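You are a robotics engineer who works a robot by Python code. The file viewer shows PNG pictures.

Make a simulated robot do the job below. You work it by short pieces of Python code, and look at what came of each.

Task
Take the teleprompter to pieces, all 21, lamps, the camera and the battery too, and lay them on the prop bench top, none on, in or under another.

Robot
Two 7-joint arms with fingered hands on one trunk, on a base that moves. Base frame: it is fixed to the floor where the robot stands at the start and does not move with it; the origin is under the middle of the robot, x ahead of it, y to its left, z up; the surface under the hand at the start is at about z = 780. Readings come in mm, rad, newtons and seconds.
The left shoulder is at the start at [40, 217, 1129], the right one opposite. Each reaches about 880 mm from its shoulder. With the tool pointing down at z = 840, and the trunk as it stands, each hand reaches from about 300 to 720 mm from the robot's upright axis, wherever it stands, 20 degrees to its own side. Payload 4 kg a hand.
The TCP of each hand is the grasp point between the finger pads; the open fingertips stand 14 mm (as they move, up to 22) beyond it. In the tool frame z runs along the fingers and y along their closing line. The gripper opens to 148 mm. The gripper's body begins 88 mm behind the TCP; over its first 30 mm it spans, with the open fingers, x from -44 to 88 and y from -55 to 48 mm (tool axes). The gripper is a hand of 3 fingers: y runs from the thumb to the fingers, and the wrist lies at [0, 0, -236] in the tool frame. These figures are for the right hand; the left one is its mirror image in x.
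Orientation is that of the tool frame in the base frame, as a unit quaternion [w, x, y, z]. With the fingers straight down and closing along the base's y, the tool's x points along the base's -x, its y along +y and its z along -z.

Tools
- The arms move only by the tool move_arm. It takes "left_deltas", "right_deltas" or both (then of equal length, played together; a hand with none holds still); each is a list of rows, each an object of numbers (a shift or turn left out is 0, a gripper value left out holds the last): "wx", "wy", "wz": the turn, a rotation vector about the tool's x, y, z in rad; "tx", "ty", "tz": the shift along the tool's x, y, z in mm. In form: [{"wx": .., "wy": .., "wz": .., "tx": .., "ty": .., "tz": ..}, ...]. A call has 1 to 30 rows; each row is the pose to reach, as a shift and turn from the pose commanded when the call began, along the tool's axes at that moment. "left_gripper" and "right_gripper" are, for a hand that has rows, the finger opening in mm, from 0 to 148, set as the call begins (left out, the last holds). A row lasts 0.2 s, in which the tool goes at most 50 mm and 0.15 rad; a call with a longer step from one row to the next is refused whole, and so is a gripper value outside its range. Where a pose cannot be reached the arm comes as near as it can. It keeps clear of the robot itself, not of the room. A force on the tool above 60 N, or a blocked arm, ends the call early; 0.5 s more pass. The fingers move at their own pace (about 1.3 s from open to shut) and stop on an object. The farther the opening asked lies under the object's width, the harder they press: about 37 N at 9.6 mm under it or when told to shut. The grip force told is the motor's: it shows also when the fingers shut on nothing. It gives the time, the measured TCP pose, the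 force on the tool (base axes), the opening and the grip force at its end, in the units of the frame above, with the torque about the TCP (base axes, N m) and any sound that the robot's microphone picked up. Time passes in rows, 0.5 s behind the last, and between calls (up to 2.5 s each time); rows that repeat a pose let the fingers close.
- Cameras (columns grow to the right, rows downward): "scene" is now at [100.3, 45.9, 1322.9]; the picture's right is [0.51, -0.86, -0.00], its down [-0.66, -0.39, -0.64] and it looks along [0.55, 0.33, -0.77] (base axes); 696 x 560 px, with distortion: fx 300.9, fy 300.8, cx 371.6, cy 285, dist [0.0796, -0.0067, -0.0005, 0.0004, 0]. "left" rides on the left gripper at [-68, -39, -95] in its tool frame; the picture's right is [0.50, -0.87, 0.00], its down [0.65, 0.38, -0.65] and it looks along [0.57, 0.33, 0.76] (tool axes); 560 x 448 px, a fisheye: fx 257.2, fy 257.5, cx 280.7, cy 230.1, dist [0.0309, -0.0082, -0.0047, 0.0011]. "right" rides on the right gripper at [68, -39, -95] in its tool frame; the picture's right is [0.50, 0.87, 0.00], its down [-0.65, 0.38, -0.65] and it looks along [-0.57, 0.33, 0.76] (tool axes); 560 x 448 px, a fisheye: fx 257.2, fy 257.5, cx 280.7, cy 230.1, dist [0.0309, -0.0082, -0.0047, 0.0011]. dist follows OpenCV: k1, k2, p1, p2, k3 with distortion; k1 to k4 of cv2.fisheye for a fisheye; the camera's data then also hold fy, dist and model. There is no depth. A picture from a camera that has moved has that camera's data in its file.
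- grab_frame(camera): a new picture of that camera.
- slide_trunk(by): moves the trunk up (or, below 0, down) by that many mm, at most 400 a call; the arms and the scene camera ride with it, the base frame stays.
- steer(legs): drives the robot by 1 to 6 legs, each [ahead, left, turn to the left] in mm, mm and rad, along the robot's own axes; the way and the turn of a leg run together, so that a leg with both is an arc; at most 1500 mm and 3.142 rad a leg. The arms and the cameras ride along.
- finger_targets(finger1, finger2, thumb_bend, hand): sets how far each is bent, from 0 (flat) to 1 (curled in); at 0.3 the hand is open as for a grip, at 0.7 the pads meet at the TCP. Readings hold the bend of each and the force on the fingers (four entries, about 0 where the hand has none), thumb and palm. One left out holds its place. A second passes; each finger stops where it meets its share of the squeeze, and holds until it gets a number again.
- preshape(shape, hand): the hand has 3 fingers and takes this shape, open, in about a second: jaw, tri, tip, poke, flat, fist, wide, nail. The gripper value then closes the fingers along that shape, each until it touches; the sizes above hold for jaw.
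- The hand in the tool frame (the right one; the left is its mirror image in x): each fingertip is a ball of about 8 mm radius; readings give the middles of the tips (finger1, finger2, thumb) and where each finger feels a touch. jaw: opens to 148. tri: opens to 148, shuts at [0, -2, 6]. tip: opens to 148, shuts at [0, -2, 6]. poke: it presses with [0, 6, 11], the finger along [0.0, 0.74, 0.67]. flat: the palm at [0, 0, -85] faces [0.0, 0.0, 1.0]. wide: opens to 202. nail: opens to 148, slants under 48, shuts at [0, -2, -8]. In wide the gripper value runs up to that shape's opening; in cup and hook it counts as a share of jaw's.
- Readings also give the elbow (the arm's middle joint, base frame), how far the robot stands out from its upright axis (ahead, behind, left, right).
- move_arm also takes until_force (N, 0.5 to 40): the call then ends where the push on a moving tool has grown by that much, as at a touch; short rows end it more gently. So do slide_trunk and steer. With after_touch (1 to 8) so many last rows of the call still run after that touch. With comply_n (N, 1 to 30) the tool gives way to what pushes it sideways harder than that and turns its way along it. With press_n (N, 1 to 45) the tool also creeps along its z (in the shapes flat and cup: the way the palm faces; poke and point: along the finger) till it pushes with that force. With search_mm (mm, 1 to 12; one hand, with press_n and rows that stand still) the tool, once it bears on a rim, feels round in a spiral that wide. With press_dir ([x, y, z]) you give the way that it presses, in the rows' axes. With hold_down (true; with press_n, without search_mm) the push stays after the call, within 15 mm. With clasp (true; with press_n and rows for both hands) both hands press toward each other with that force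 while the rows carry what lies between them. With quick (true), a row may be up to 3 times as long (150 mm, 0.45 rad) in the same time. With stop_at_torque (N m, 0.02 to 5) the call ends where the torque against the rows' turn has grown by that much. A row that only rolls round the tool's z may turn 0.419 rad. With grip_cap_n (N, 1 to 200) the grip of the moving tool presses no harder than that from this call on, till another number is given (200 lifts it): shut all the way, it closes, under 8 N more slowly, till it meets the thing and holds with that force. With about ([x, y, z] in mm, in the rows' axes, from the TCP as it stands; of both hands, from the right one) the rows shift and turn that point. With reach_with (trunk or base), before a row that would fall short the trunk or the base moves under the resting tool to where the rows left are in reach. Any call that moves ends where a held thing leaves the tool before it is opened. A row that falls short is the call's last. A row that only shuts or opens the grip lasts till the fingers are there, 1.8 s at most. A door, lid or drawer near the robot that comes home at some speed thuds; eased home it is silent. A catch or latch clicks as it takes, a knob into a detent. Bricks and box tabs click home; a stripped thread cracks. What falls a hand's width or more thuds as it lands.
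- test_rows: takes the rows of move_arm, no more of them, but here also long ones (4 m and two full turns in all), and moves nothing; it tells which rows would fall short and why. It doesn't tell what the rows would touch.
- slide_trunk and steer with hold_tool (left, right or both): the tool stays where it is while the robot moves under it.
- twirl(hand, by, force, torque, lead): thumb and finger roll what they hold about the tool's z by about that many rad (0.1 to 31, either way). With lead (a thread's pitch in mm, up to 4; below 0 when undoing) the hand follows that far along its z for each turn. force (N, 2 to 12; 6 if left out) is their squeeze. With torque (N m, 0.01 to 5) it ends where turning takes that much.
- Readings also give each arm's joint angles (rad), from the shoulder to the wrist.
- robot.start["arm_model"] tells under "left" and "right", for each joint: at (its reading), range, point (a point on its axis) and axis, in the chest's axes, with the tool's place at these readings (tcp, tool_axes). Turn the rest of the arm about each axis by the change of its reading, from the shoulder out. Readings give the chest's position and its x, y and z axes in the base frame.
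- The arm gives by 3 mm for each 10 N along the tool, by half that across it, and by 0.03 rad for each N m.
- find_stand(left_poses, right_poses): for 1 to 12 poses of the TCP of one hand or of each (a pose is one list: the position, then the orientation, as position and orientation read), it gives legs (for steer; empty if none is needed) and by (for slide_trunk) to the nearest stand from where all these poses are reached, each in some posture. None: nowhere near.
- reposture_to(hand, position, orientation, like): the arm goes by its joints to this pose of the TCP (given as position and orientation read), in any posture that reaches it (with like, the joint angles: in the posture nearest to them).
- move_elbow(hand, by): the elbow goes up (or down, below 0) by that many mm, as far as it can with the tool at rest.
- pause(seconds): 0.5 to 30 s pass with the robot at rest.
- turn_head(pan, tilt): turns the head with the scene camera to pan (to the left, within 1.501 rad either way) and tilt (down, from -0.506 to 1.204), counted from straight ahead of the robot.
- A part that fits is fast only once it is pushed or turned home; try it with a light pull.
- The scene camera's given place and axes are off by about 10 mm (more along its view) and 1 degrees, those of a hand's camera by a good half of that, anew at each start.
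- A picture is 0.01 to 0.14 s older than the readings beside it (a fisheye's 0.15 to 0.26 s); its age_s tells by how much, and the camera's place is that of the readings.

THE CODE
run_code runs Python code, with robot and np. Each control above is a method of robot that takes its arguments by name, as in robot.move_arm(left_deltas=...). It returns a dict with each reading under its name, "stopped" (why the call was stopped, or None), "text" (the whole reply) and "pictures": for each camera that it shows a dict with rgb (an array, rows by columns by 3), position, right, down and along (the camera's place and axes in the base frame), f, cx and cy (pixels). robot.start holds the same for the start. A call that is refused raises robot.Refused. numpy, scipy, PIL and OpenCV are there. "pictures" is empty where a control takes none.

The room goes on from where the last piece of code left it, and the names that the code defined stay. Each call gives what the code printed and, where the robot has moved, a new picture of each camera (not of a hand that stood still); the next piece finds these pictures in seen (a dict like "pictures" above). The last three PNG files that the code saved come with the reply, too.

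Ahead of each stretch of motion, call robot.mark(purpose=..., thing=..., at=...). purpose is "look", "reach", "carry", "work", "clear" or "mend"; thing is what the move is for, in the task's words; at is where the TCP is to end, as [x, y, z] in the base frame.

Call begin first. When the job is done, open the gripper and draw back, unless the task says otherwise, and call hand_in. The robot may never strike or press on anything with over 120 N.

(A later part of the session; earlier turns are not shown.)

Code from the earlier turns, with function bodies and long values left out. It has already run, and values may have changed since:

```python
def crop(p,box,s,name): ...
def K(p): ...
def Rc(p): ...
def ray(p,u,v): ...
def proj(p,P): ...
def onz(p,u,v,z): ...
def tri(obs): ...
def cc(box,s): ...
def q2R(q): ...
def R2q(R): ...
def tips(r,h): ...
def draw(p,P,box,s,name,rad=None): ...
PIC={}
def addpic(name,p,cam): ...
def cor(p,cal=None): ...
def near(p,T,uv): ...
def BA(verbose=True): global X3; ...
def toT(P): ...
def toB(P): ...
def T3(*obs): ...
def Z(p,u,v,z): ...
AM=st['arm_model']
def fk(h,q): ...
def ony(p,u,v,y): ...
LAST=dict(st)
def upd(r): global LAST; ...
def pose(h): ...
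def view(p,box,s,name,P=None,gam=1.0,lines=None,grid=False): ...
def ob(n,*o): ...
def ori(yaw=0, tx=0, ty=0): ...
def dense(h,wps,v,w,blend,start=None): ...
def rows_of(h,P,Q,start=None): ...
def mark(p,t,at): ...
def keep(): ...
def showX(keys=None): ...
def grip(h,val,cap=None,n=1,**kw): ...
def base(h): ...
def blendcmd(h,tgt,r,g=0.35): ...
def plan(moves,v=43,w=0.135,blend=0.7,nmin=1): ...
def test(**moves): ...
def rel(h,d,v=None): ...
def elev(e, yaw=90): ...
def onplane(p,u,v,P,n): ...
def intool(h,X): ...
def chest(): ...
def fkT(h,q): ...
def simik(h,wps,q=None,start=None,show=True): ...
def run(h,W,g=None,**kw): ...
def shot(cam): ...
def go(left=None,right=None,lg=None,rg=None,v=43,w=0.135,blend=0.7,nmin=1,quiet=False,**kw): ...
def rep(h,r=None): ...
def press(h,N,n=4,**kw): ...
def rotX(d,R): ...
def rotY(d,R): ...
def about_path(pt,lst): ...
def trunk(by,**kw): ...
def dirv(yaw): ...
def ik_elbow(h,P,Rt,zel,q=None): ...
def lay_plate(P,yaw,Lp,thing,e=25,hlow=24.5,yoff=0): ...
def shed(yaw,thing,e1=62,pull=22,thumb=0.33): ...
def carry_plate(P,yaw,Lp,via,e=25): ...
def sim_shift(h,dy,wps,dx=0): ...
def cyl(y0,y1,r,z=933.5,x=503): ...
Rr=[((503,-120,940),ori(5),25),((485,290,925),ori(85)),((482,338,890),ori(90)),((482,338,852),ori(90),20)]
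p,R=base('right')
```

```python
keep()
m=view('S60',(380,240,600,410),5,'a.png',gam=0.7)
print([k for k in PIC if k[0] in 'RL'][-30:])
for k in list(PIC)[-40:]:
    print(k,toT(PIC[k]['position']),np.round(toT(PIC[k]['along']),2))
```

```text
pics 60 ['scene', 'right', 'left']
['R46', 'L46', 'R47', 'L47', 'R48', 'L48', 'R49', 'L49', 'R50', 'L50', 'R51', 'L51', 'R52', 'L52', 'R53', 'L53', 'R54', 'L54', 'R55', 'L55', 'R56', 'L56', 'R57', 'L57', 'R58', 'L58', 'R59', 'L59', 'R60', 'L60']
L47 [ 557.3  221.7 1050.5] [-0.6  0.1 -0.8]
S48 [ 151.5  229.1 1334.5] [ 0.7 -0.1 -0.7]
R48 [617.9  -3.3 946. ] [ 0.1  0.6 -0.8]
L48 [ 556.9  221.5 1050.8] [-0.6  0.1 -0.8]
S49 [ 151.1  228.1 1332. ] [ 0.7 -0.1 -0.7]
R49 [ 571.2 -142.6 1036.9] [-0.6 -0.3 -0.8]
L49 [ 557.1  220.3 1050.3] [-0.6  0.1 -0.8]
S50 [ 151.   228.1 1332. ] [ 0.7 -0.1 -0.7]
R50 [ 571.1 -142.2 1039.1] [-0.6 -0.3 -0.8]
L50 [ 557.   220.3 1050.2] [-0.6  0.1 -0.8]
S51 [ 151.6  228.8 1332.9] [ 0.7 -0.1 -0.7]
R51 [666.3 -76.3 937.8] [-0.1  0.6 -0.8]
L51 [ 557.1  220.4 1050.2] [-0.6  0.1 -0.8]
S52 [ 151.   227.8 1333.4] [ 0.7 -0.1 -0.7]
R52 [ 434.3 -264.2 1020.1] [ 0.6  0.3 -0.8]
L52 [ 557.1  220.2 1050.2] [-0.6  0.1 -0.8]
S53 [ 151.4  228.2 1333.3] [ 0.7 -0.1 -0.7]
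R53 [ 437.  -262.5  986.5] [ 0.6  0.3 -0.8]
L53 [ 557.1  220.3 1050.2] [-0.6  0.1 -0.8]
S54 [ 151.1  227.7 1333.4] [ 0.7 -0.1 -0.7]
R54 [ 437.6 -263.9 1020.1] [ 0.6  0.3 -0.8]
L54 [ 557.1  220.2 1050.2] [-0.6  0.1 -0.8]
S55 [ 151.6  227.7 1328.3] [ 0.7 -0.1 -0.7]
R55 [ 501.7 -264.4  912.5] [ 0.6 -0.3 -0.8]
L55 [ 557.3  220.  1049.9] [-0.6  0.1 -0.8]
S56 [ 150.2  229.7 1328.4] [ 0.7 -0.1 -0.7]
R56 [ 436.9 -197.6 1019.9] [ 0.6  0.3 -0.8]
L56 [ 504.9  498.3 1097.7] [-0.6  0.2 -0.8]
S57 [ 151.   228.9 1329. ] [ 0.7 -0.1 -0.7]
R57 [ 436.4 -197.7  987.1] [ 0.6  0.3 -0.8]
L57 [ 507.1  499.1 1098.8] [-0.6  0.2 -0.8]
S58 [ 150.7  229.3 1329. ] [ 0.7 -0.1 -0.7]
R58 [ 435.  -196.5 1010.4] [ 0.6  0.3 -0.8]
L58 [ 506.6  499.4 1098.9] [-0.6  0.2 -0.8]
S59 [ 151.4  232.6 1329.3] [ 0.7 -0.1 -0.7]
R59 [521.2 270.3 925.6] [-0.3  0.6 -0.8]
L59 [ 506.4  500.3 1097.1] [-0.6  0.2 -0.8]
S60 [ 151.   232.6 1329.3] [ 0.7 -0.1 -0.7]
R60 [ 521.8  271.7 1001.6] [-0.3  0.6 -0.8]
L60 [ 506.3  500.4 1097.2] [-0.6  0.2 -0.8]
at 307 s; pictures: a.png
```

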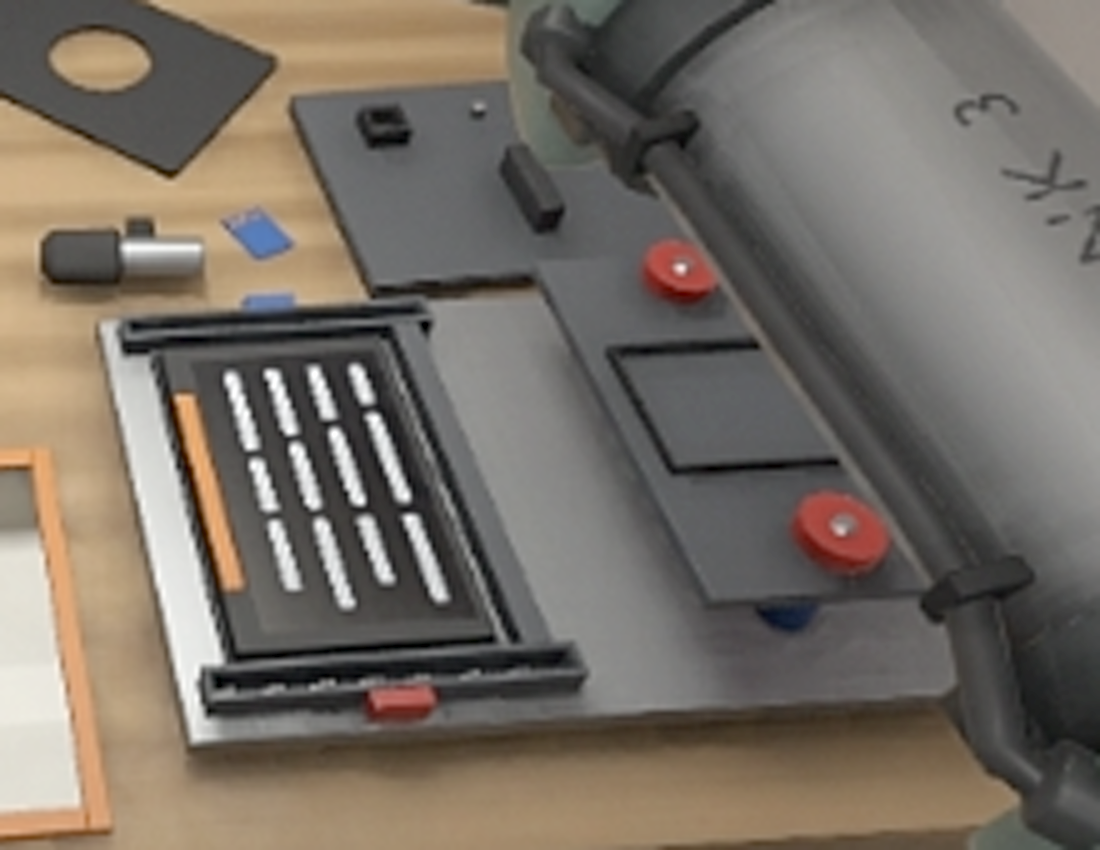

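```python
tab=[(426,-25,804),(582,-25,804),(582,77,804),(426,77,804)]
def boxof(k,P,m=25):
    q=cor(PIC[k]); uv=proj(q,toB(np.array(P,float)))
    H,W=PIC[k]['rgb'].shape[:2]
    return (int(max(0,uv[:,0].min()-m)),int(max(0,uv[:,1].min()-m)),int(min(W,uv[:,0].max()+m)),int(min(H,uv[:,1].max()+m)))
for k in list(PIC):
    if k[0] in 'RL':
        q=cor(PIC[k]); c=np.array([504,26,804.]); d=toB(c)-np.array(q['position']); 
        ang=np.degrees(np.arccos(d@np.array(q['along'])/np.linalg.norm(d)))
        if ang<50 and np.linalg.norm(d)<330: print(k,round(ang),round(np.linalg.norm(d)),toT(q['position']))
```

```text
L3 41 315 [ 510.7   36.  1118.4]
L4 41 318 [ 508.6   37.4 1122.2]
L8 40 328 [ 509.4   24.5 1131.9]
L9 40 326 [ 511.5   29.9 1129.8]
L10 41 293 [ 507.5   31.6 1096.6]
R11 43 250 [ 549.1 -104.8 1012.1]
L11 41 292 [ 507.7   31.3 1096.4]
R12 41 237 [ 554.2 -103.   996. ]
L12 41 320 [ 510.6   32.1 1123.5]
R13 41 237 [ 553.7 -103.3  996.5]
R14 41 238 [ 554.3 -103.6  997. ]
R15 41 238 [ 554.4 -103.7  996.9]
L15 25 317 [ 625.1   33.1 1096.4]
R16 41 236 [ 553.6 -101.6  995.7]
R17 41 236 [ 553.6 -103.7  995. ]
L17 25 311 [ 569.1  124.2 1091.9]
R18 40 236 [ 553.8 -104.1  994.5]
L18 23 268 [ 567.5  117.  1048.2]
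R19 40 237 [ 555.1 -104.1  995. ]
L19 25 291 [ 567.9  115.6 1073.4]
R20 19 279 [ 543.3  -67.  1064.2]
R21 18 260 [ 543.3  -66.9 1043.9]
L24 22 281 [ 568.5  156.  1044.9]
L25 19 243 [ 569.2  126.5 1015.4]
L30 21 281 [ 567.4  -71.8 1059.6]
L31 21 273 [ 567.9  -71.5 1050.5]
L37 39 268 [ 448.4   83.1 1059.4]
L38 40 262 [ 448.    80.9 1053.9]
L40 25 286 [ 625.2  107.  1049.8]
L41 27 279 [ 625.9   98.4 1044.4]
L44 46 321 [ 553.9  222.6 1052.4]
R45 15 318 [ 540.4 -199.1 1026.2]
L45 47 321 [ 551.6  224.3 1052.4]
L46 47 321 [ 551.8  224.3 1052.3]
L47 47 322 [ 553.2  225.6 1051.5]
R48 49 187 [626.1  -2.5 942.4]
L48 47 322 [ 552.8  225.4 1051.8]
L49 47 321 [ 553.1  224.2 1051.3]
L50 47 321 [ 553.   224.2 1051.2]
R51 41 236 [673.9 -74.2 933.8]
L51 47 321 [ 553.   224.3 1051.2]
L52 47 321 [ 553.   224.1 1051.2]
L53 47 321 [ 553.1  224.2 1051.2]
L54 47 321 [ 553.   224.1 1051.2]
L55 47 320 [ 553.3  223.9 1050.9]
R56 31 316 [ 436.  -202.2 1012.3]
R57 34 296 [ 435.5 -202.2  979.5]
R58 32 310 [ 434.1 -201.1 1002.8]
at 307 s; pictures: none, as the robot has not moved
```

```python
m1=view('R48',boxof('R48',tab,35),4,'a.png',gam=0.6)
m2=view('L41',boxof('L41',tab,35),5,'b.png',gam=0.6)
m3=view('R57',boxof('R57',tab,35),5,'c.png',gam=0.6)
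```

```text
at 307 s; pictures: a.png, b.png, c.png
```

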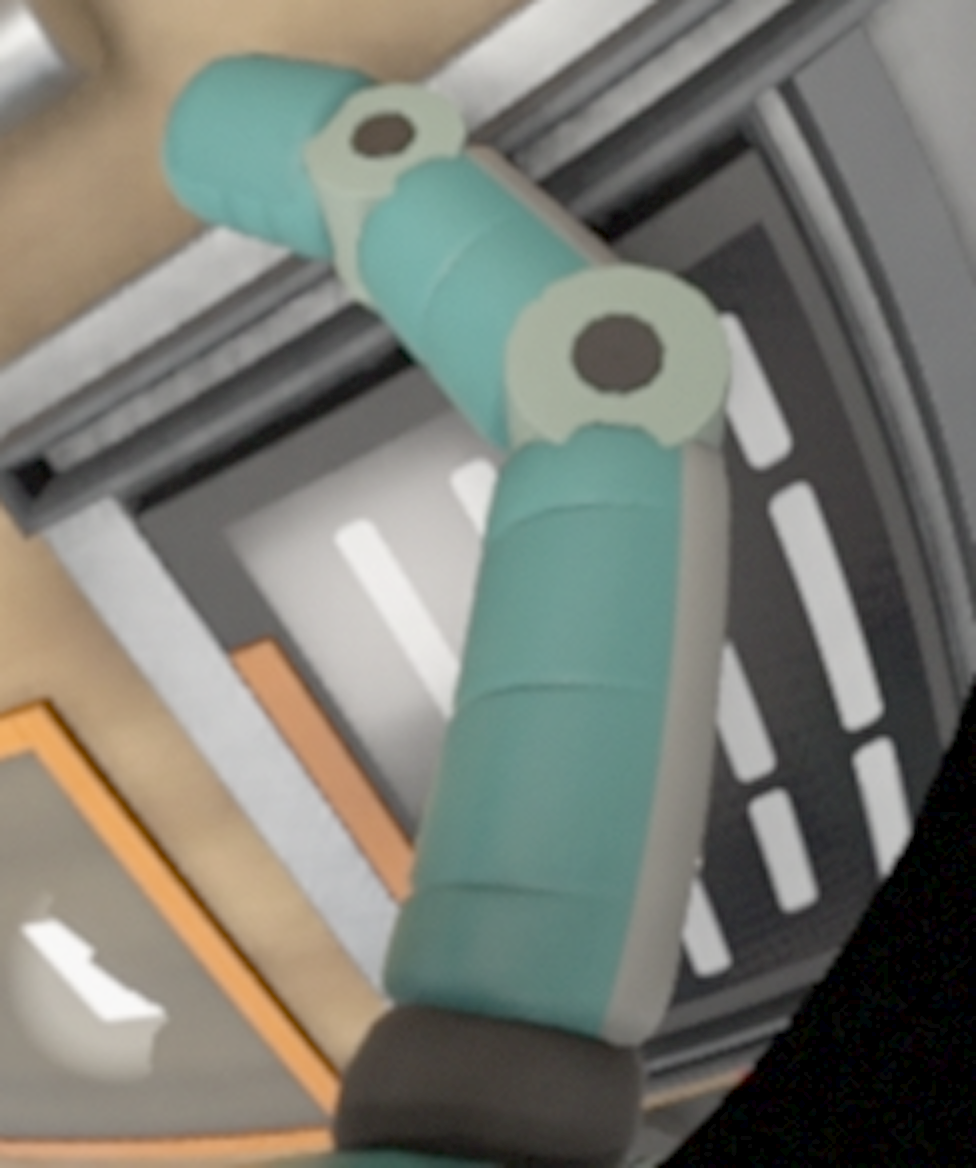

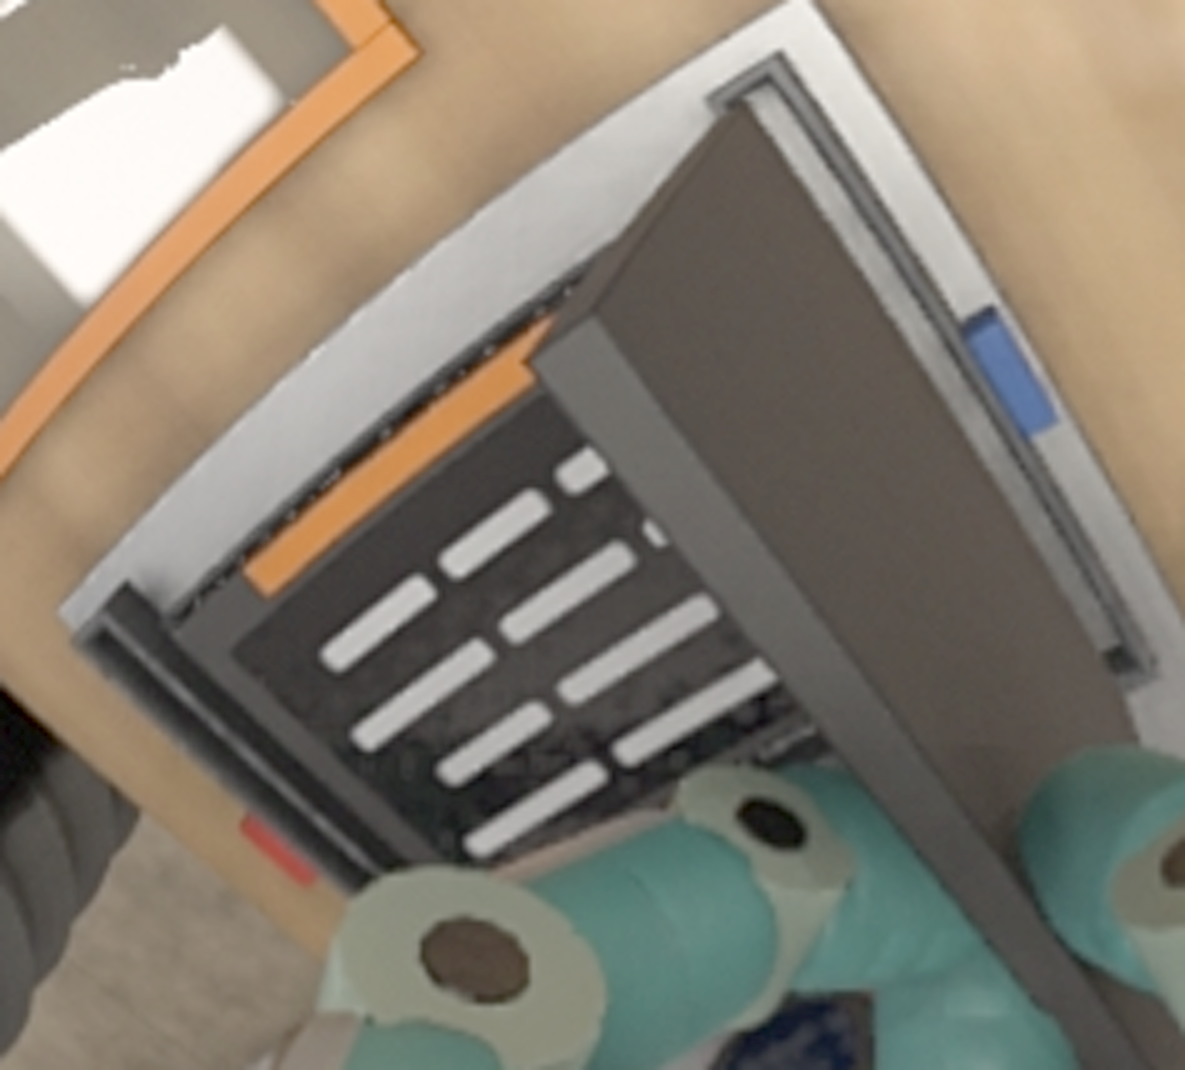

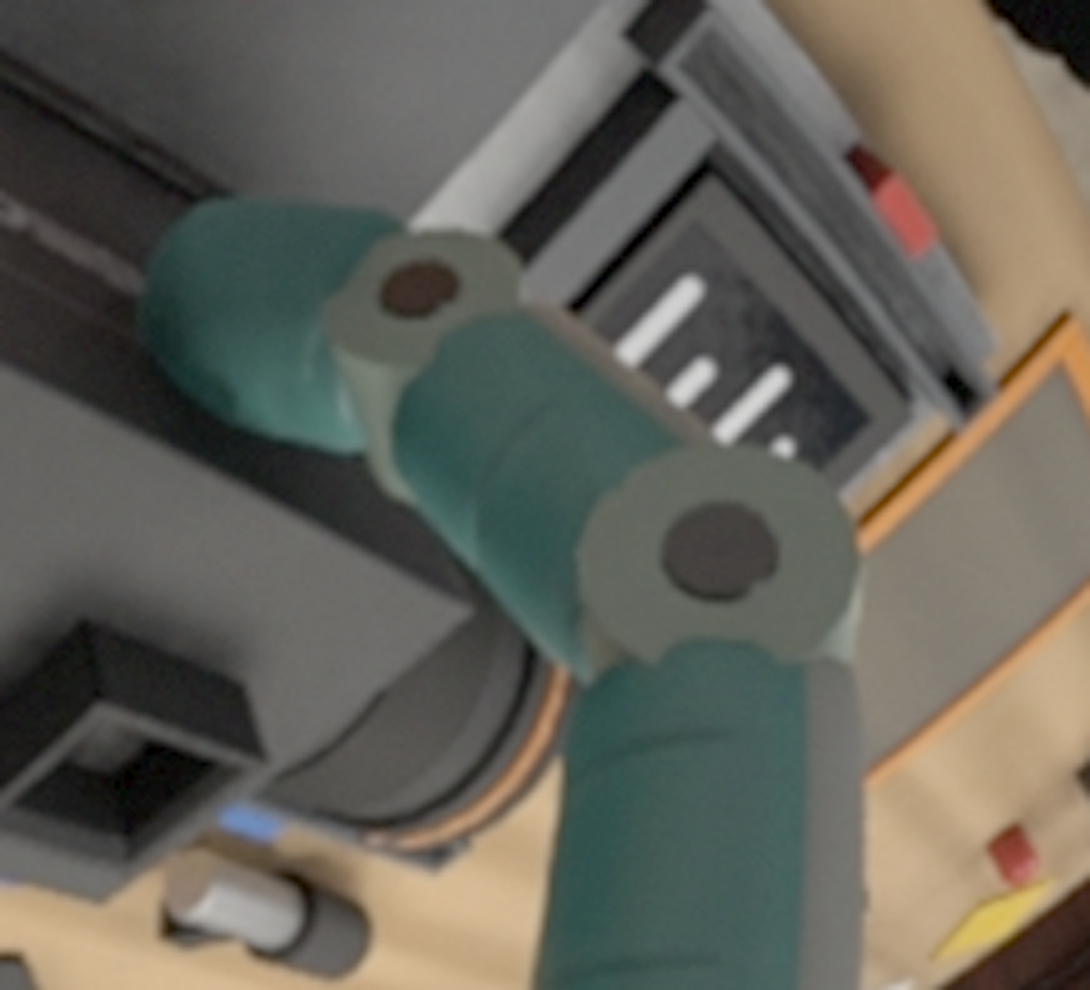

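```python
print(np.round(AM['right']['range'],2).tolist())
N1=np.array([572,-150.,0]); N2=np.array([435.5,-149.5,0])
for yaw in (0,-30,-60):
    print('yaw',yaw)
    W=[((500,150,950),ori(45)),(N1+[0,0,930],ori(yaw)),(N1+[0,0,856],ori(yaw))]
    q,_,_,_=simik('right',W)
    for x in (528,478,430,385):
        W2=[(N1+[0,0,900],ori(yaw)),((x,-298,890),ori(-60)),((x,-298,797),ori(-60))]
        print(x,end=' ');simik('right',W2,q=q,start=W[-1])
m1=view('R56',(0,0,560,448),2,'a.png',gam=0.7)
m2=view('R58',(0,0,560,448),2,'b.png',gam=0.7)
m3=view('R55',(0,0,560,448),2,'c.png',gam=0.7)
```

```text
[[-1.15, 2.97], [-0.4, 2.57], [-2.57, 2.57], [0.03, 2.51], [-2.86, 2.86], [-2.86, 2.86], [-3.0, 3.0]]
yaw 0
err 0.0 q [1.66, 0.92, -1.83, 1.42, -1.99, 1.66, 1.55] margin [1.14, 0.36, 0.72, 0.7, 0.87, 1.05, 1.43] elbow [ 315.7 -249.7 1140.5] minY -250 minZ 1141
528 err 0.0 q [1.49, 1.11, -1.77, 1.21, -1.96, 1.55, 2.25] margin [1.22, 1.32, 0.72, 1.09, 0.83, 1.07, 0.75] elbow [ 258.4 -291.  1105.5] minY -296 minZ 1106
478 err 0.0 q [1.52, 1.26, -1.82, 1.44, -1.99, 1.52, 2.35] margin [1.22, 1.28, 0.72, 1.01, 0.79, 1.06, 0.65] elbow [ 210.9 -315.  1112.9] minY -318 minZ 1113
430 err 0.0 q [1.57, 1.39, -1.88, 1.62, -2.02, 1.5, 2.42] margin [1.19, 1.15, 0.69, 0.85, 0.75, 1.03, 0.58] elbow [ 166.  -330.2 1118.1] minY -333 minZ 1118
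385 err 0.0 q [1.64, 1.51, -1.95, 1.77, -2.06, 1.49, 2.45] margin [1.16, 1.03, 0.61, 0.7, 0.71, 1.0, 0.55] elbow [ 122.7 -339.  1119.7] minY -340 minZ 1120
yaw -30
err 0.0 q [1.62, 0.92, -1.77, 1.42, -2.03, 1.7, 2.06] margin [1.16, 0.36, 0.77, 0.7, 0.83, 1.01, 0.94] elbow [ 314.8 -250.7 1133.4] minY -251 minZ 1133
528 err 0.0 q [1.48, 1.11, -1.75, 1.21, -1.97, 1.55, 2.25] margin [1.25, 1.32, 0.77, 1.09, 0.82, 1.06, 0.75] elbow [ 258.  -291.1 1104.2] minY -296 minZ 1104
478 err 0.0 q [1.5, 1.26, -1.8, 1.44, -2.0, 1.52, 2.35] margin [1.24, 1.29, 0.77, 1.01, 0.78, 1.05, 0.65] elbow [ 210.5 -315.1 1111.5] minY -318 minZ 1111
430 err 0.0 q [1.55, 1.39, -1.85, 1.62, -2.03, 1.5, 2.42] margin [1.22, 1.15, 0.71, 0.85, 0.75, 1.03, 0.59] elbow [ 165.6 -330.3 1116.9] minY -333 minZ 1117
385 err 0.0 q [1.61, 1.51, -1.92, 1.77, -2.07, 1.5, 2.45] margin [1.19, 1.03, 0.64, 0.7, 0.71, 1.0, 0.55] elbow [ 122.5 -339.  1119.1] minY -340 minZ 1119
yaw -60
err 0.0 q [1.58, 0.93, -1.71, 1.42, -2.08, 1.74, 2.57] margin [1.16, 0.36, 0.82, 0.7, 0.78, 0.97, 0.43] elbow [ 314.  -251.5 1125.7] minY -252 minZ 1126
528 err 0.0 q [1.47, 1.11, -1.74, 1.21, -1.98, 1.56, 2.24] margin [1.28, 1.33, 0.8, 1.09, 0.78, 1.04, 0.44] elbow [ 257.7 -291.2 1102.8] minY -296 minZ 1103
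478 err 0.0 q [1.49, 1.26, -1.78, 1.44, -2.01, 1.53, 2.35] margin [1.26, 1.28, 0.79, 1.01, 0.77, 1.03, 0.44] elbow [ 210.1 -315.2 1110.1] minY -318 minZ 1110
430 err 0.0 q [1.53, 1.39, -1.83, 1.62, -2.03, 1.51, 2.41] margin [1.24, 1.15, 0.74, 0.85, 0.74, 1.02, 0.44] elbow [ 165.2 -330.4 1115.7] minY -333 minZ 1116
385 err 0.0 q [1.58, 1.51, -1.89, 1.77, -2.07, 1.5, 2.45] margin [1.23, 1.03, 0.67, 0.7, 0.71, 1.0, 0.44] elbow [ 122.3 -339.  1118.5] minY -340 minZ 1118
at 307 s; pictures: a.png, b.png, c.png
```

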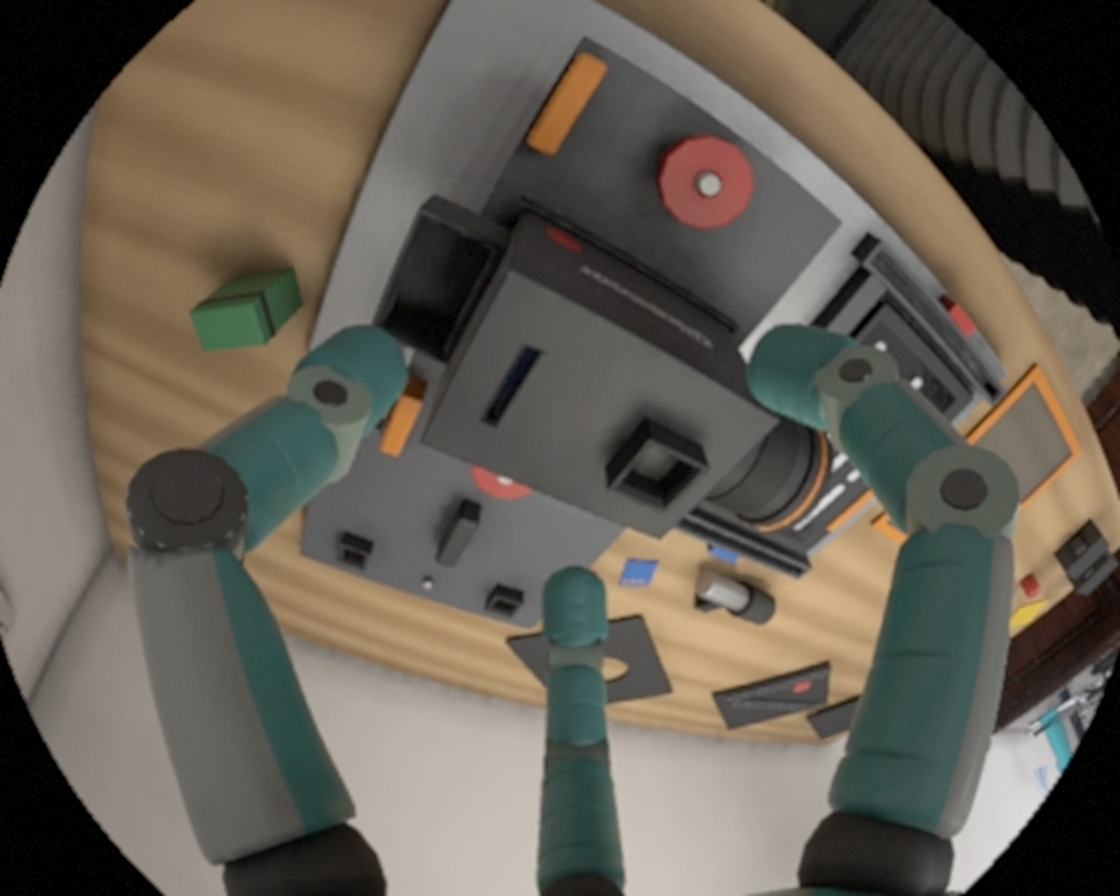

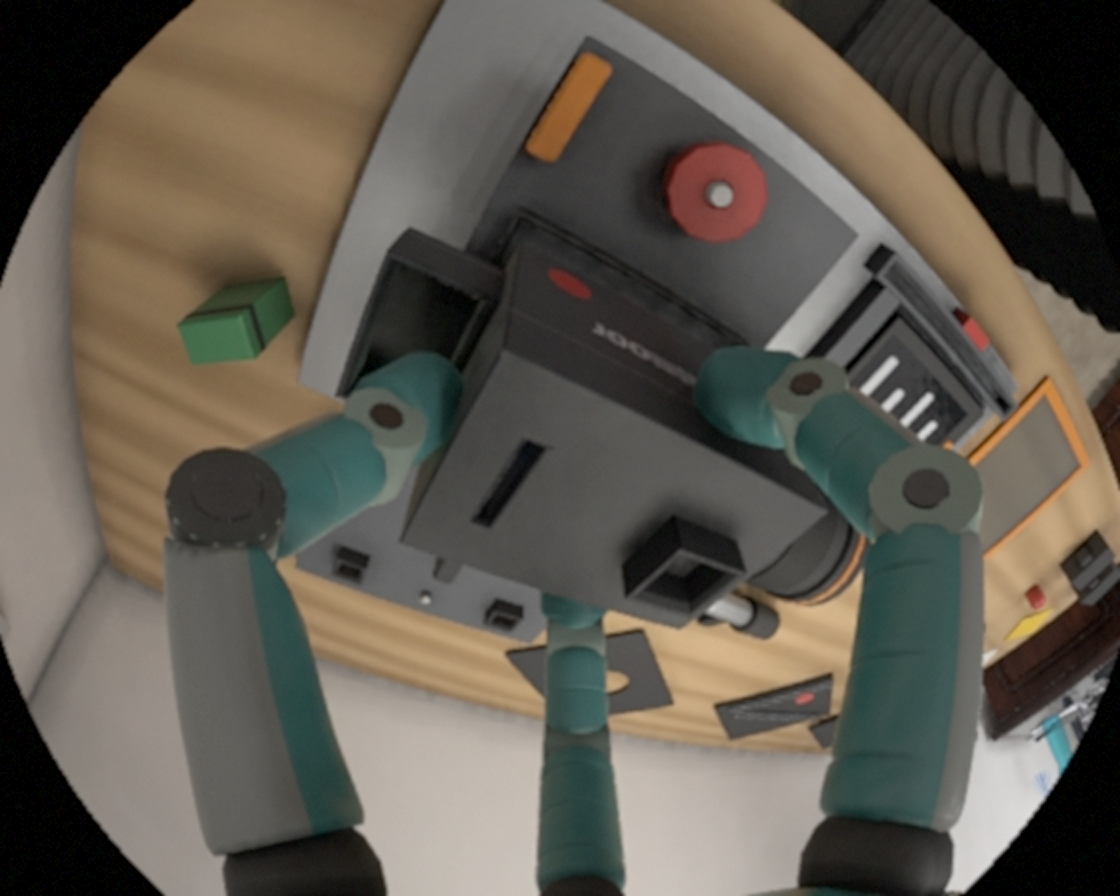

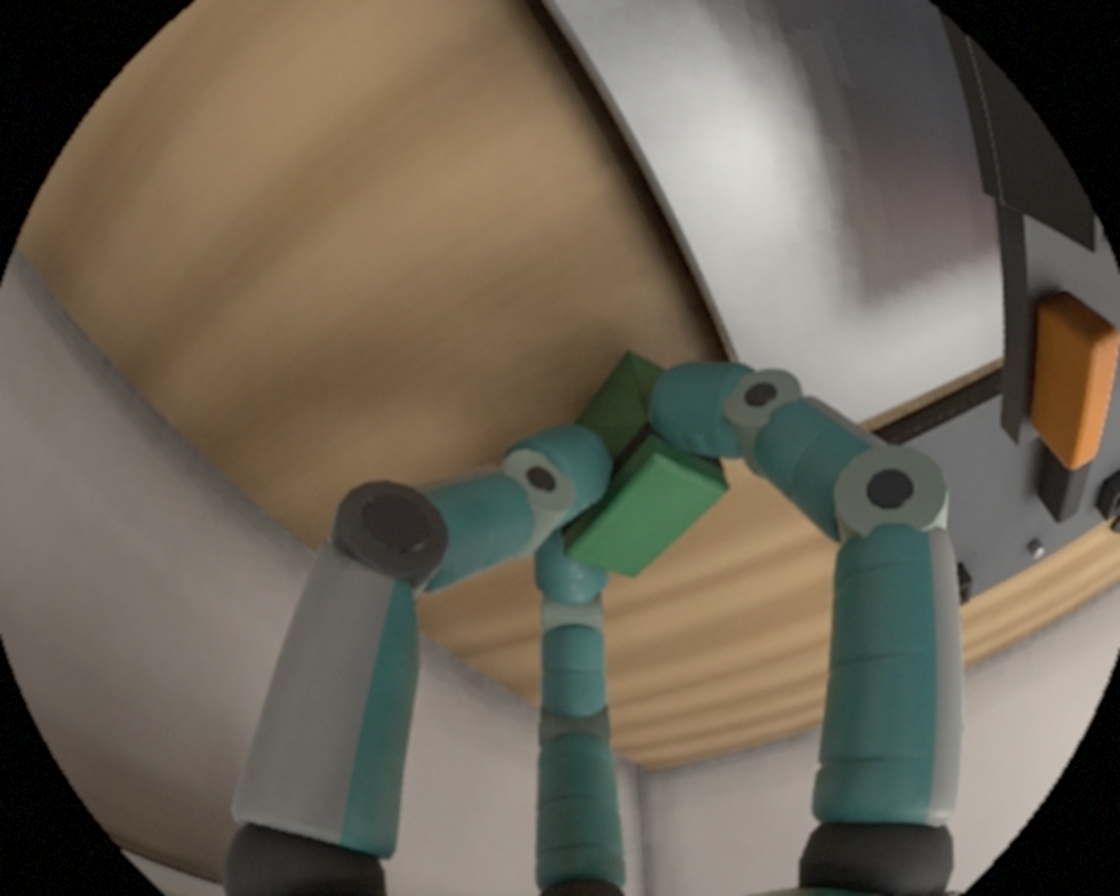

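```python
print(LAST['text'])
W=[((500,200,945),ori(60)),(N1+[-8,0,925],ori(0))]
q,_,_,_=simik('right',W)
for P,yaw in (((392,-284),0),((392,-284),-30),((392,-290),-60),((431,-292),-60)):
    W2=[(N2+[0,0,900],ori(yaw)),((*P,890),ori(yaw)),((*P,797),ori(yaw))]
    print(P,yaw,end=' ');simik('right',W2,q=q,start=W[-1])
m=view('R58',(310,50,410,140),9,'a.png',gam=0.7)
m=view('S60',(495,275,575,365),11,'b.png',gam=0.7)
```

```text
time_s: 306.7
left_position: [251.4, 634.7, 997.7]
left_orientation: [0.016, -0.159, 0.983, -0.088]
left_force: [-0.3, -0.6, 0.6]
left_torque: [-0.02, 0.0, -0.04]
left_opening: 19.2
left_gripper_force: 0.1
left_shape: jaw
left_bend: [0.64, 0.65, 0.65]
left_finger forces: [0.1, 0.1, 0.0, 0.0, 0.0, 0.0]
left_fingertips: [[-15.9, 8.9, 5.8], [15.0, 8.9, 5.7], [0.1, -17.4, 6.1]]
left_joint angles: [1.894, 1.124, -1.621, 2.072, -1.848, 1.901, -1.211]
left_elbow: [-5.5, 808.8, 1185.1]
right_position: [350.2, 473.0, 905.1]
right_orientation: [0.002, 0.811, -0.585, 0.0]
right_force: [0.0, 0.2, -0.2]
right_torque: [0.03, -0.01, 0.03]
right_opening: 90.6
right_gripper_force: 0.1
right_shape: jaw
right_bend: [0.45, 0.45, 0.45]
right_finger forces: [0.1, 0.1, 0.0, 0.0, 0.0, 0.0]
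right_fingertips: [[46.0, 27.0, 5.6], [-46.7, 26.9, 6.3], [0.4, -53.8, 6.3]]
right_joint angles: [1.742, -0.035, -1.747, 1.517, -1.899, 1.679, 1.007]
right_elbow: [389.6, 194.7, 1184.5]
right joints allow a turn about the tool's z of: [2.443, -4.014]
trunk travel left (down, up): [-299.0, 207.0]
robot x, y, heading: [-42.8, 238.9, 0.316]
stands out: [529.0, 276.0, 603.0, 276.0]
chest position: [-40.0, 241.6, 1126.3]
chest axes: [[0.9504, 0.3109, -0.0043], [-0.3109, 0.9504, -0.002], [0.0035, 0.0033, 1.0]]
head pan, tilt: [-0.099, 0.799]
err 0.0 q [1.81, 0.94, -1.86, 1.46, -1.99, 1.81, 1.5] margin [1.15, 0.36, 0.71, 0.73, 0.88, 1.05, 1.49] elbow [ 305.4 -254.5 1176.4] minY -255 minZ 1176
(392, -284) 0 err 0.0 q [1.7, 1.48, -2.03, 1.79, -2.06, 1.48, 1.46] margin [1.09, 1.06, 0.54, 0.53, 0.72, 1.01, 1.3] elbow [ 132.9 -337.4 1122.4] minY -339 minZ 1122
(392, -284) -30 err 0.0 q [1.65, 1.48, -1.97, 1.79, -2.07, 1.49, 1.98] margin [1.14, 1.05, 0.6, 0.53, 0.71, 1.0, 0.82] elbow [ 132.3 -337.5 1120.7] minY -339 minZ 1121
(392, -290) -60 err 0.0 q [1.59, 1.48, -1.91, 1.77, -2.07, 1.5, 2.48] margin [1.16, 1.05, 0.66, 0.53, 0.71, 0.99, 0.31] elbow [ 130.6 -337.8 1119. ] minY -339 minZ 1119
(431, -292) -60 err 0.0 q [1.55, 1.38, -1.86, 1.64, -2.03, 1.5, 2.44] margin [1.16, 1.15, 0.71, 0.54, 0.73, 1.01, 0.31] elbow [ 167.4 -329.8 1117.1] minY -333 minZ 1117
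at 307 s; pictures: a.png, b.png
```

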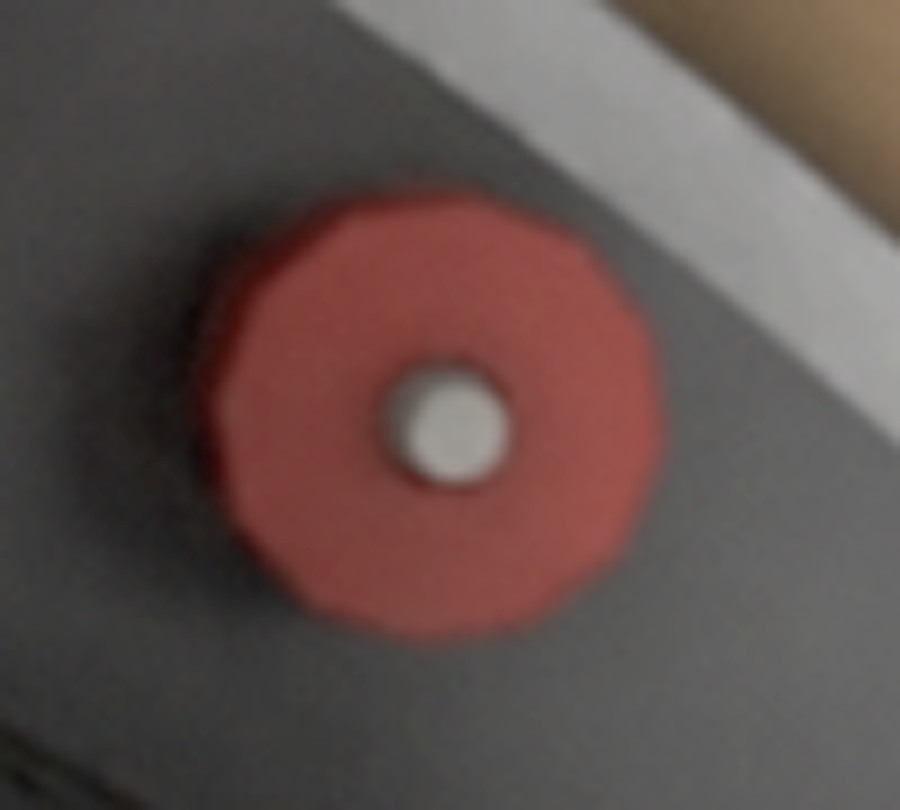

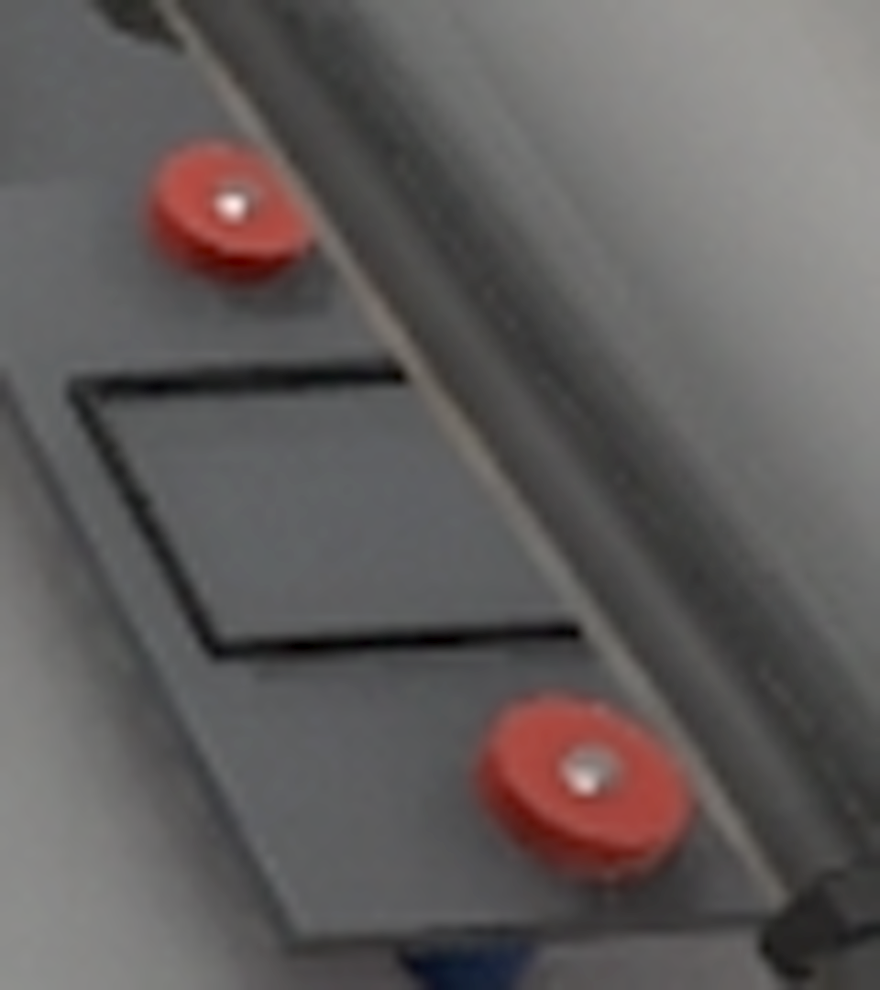

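```python
W=[((505,200,945),ori(60)),(N1+[0,0,905],ori(0))]
mark('reach','far nut',N1+[0,0,856])
r=upd(robot.preshape(shape='tip',hand='right')); print(r['right_fingertips'],r['right_shape'])
r=run('right',W,g=46); print(r['right_fingertips'])
```

```text
[[71.0, 40.1, 6.9], [-70.3, 40.9, 6.2], [0.7, -81.5, 6.4]] tip
15 rows: ['every row is in reach']
right p [ 570.8 -150.7  905.7] z [-0.0, -0.0, -1.0] F [ 0.  -0.5  0.4] T [-0.0, -0.01, 0.04] open 45.4 grip 0.1 stop 
   elbow [ 309.3 -253.  1164.7] q [1.76, 0.94, -1.83, 1.46, -2.0, 1.78, 1.51] ff [0.0, 0.0, 0.1, 0.0, 0.0, 0.0] t 312.0 out [603.0, 276.0, 602.0, 565.0]
[[28.1, 15.5, 5.6], [-27.5, 15.7, 6.6], [0.1, -31.8, 6.1]]
at 312 s; pictures: scene, right
```

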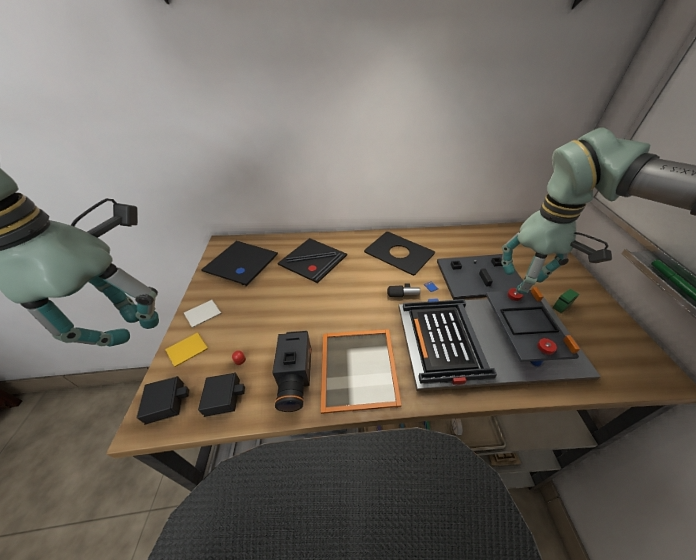

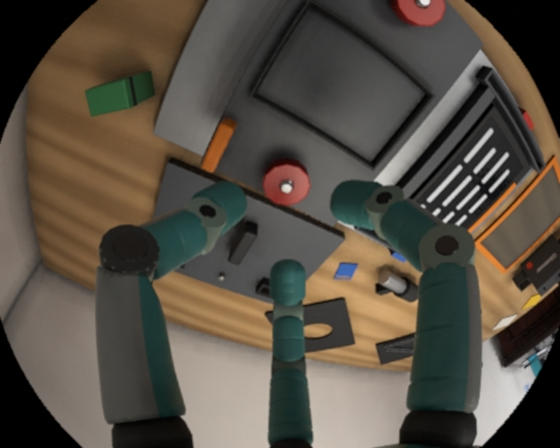

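```python
keep()
def circ(c,r,z,n=16): return [(c[0]+r*np.cos(a),c[1]+r*np.sin(a),z) for a in np.linspace(0,2*np.pi,n,endpoint=False)]
m1=view('R61',(245,140,330,225),11,'a.png',P=circ(N1,14.5,850)+[(572,-150,854)],gam=0.7)
m2=view('S61',(495,275,575,365),11,'b.png',P=circ(N1,14.5,850)+circ(N2,14.5,850)+[(572,-150,854),(435.5,-149.5,854)],gam=0.7)
m3=view('R61',(330,60,560,290),4,'c.png',gam=0.6)
```

```text
pics 61 ['scene', 'right', 'left']
at 312 s; pictures: a.png, b.png, c.png
```

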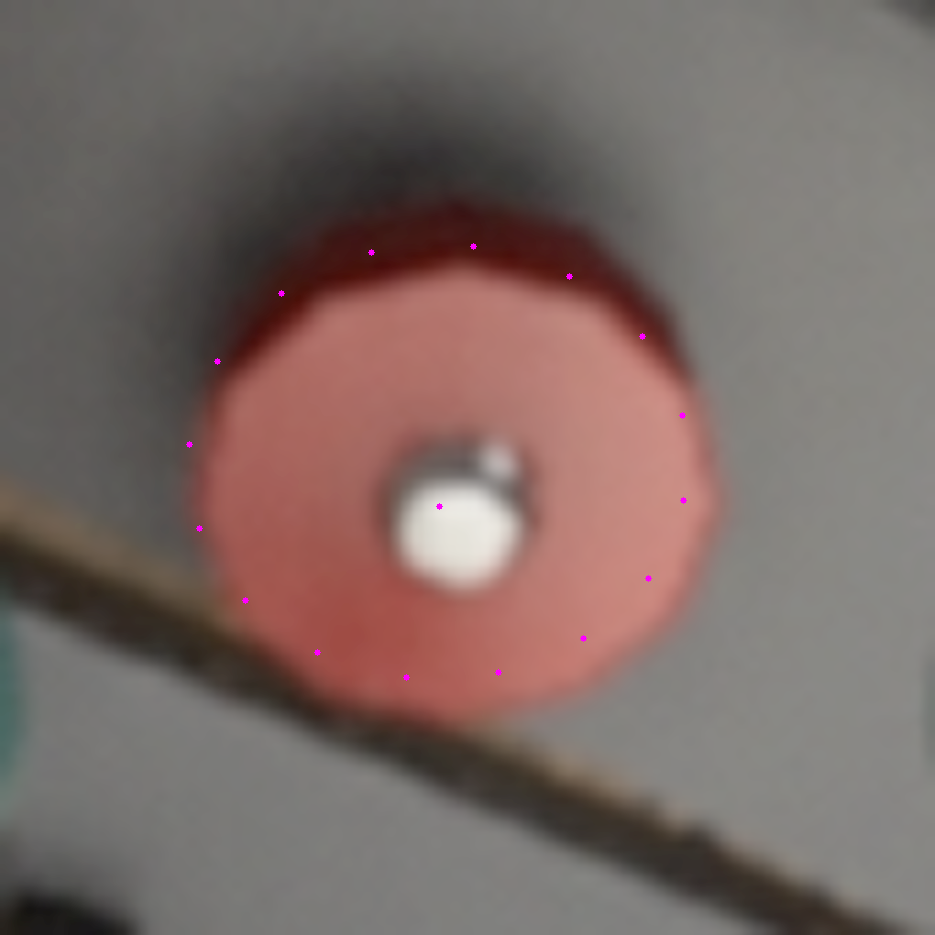

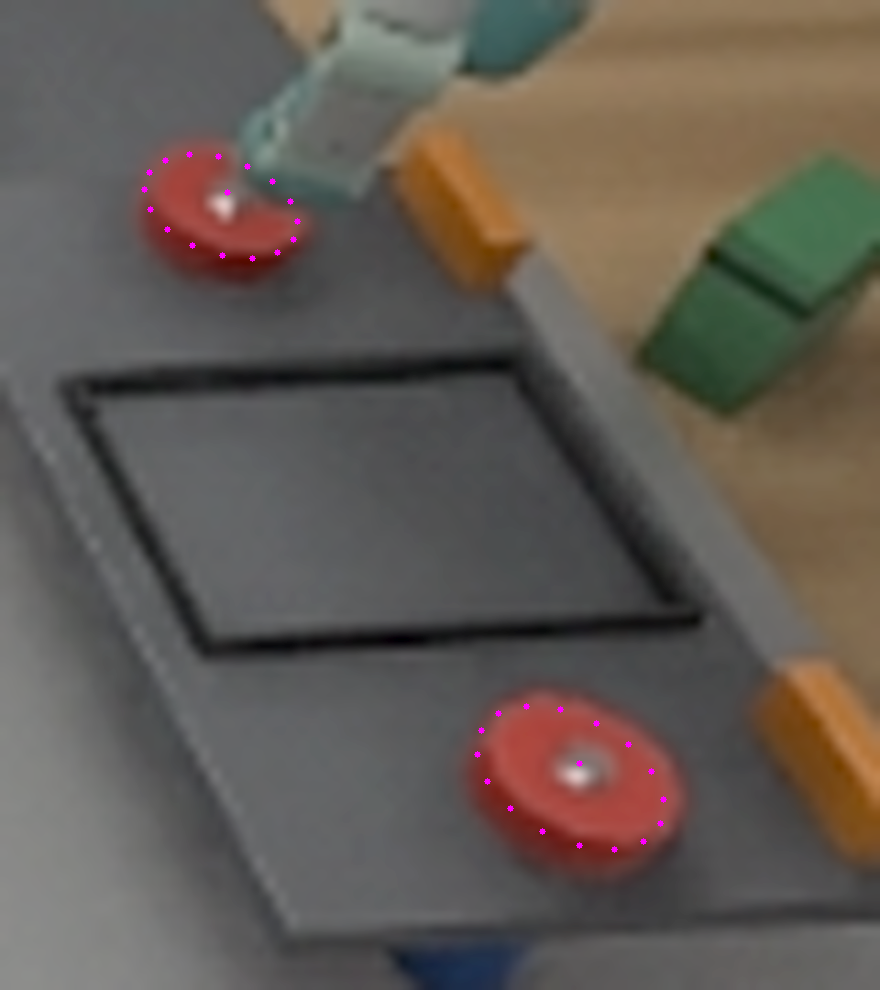

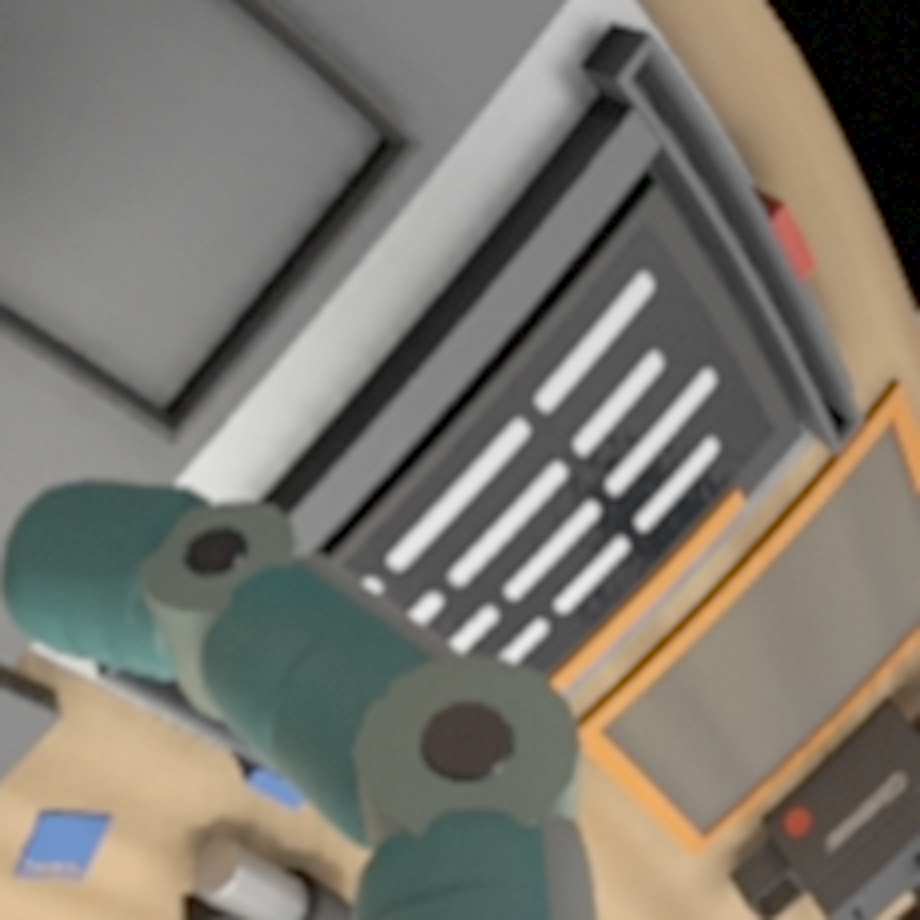

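```python
print(T3(('R61',*m1(460,533)),('S61',*m2(221,203))))
for z in (848,850,852): print(z,Z('R61',*m1(457,495),z),Z('R61',*m1(460,533),z+4), np.linalg.norm(Z('R61',*m1(198,495),z)-Z('R61',*m1(720,495),z)))
print(T3(('R61',423.5,1.5),('S61',*m2(576,773))), Z('S61',*m2(576,773),854))
print(intool(PIC['R61'],*m1(457,495)) if False else '')
```

```text
(array([ 571.9, -148.4,  852.9]), [1.5, 1.5])
848 [ 573.8 -147.6  848. ] [ 574.  -147.4  852. ] 30.936302639237432
850 [ 572.8 -148.2  850. ] [ 573. -148.  854.] 30.512042627123982
852 [ 571.8 -148.8  852. ] [ 571.9 -148.7  856. ] 30.08778261501039
(array([ 434.2, -147.2,  854. ]), [0.9, 0.9]) [ 433.6 -147.9  854. ]
at 312 s; pictures: none, as the robot has not moved
```

```python
N1=np.array([572.7,-148.3,0]); N2=np.array([435,-148,0.])
mark('reach','far nut',N1+[0,0,855])
r=run('right',[(N1+[0.7,0.4,866],ori(0),20)],quiet=True)
r=go(right=[(N1+[0.7,0.4,851],ori(0),2.0)],until_force=2); print(base('right')[0], r['right_fingertips'])
```

```text
5 rows: ['every row is in reach']
right p [ 573.2 -146.   855.7] z [-0.0, -0.0, -1.0] F [0.3 0.4 0. ] T [-0.02, 0.04, -0.02] open 45.8 grip 0.1 stop stopped in row 10 (right hand): the force on the tool changed by as much as was asked; the commanded pose now 
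   elbow [ 315.6 -251.1 1140.1] q [1.65, 0.92, -1.81, 1.44, -2.01, 1.68, 1.56] ff [0.0, 0.0, 0.0, 0.0, 0.0, 0.0] t 316.0 out [606.0, 276.0, 602.0, 561.0]
[ 573.4 -147.9  855.7] [[28.1, 15.5, 5.6], [-27.5, 15.7, 6.6], [0.1, -31.8, 6.1]]
at 316 s; pictures: scene, right
```

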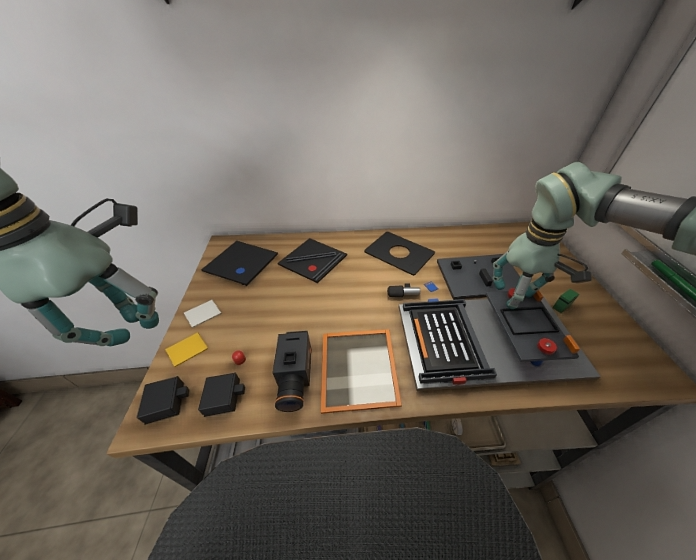

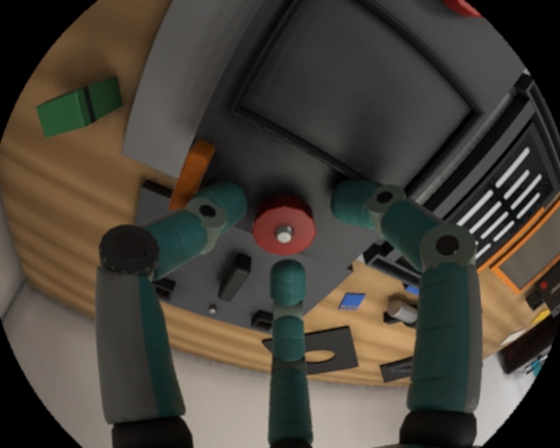

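```python
keep()
tp=[pose('right')[0]+pose('right')[1]@np.array(t) for t in LAST['right_fingertips']]
m2=view('R62',(190,160,390,310),5,'a.png',P=circ(N1,15,850)+circ(N1,15,839)+tp,gam=0.7)
print(tp)
```

```text
pics 62 ['scene', 'right', 'left']
[array([ 545. , -130.6,  850.2]), array([ 600.6, -130.2,  848.9]), array([ 573.2, -177.8,  849.7])]
at 316 s; pictures: a.png
```

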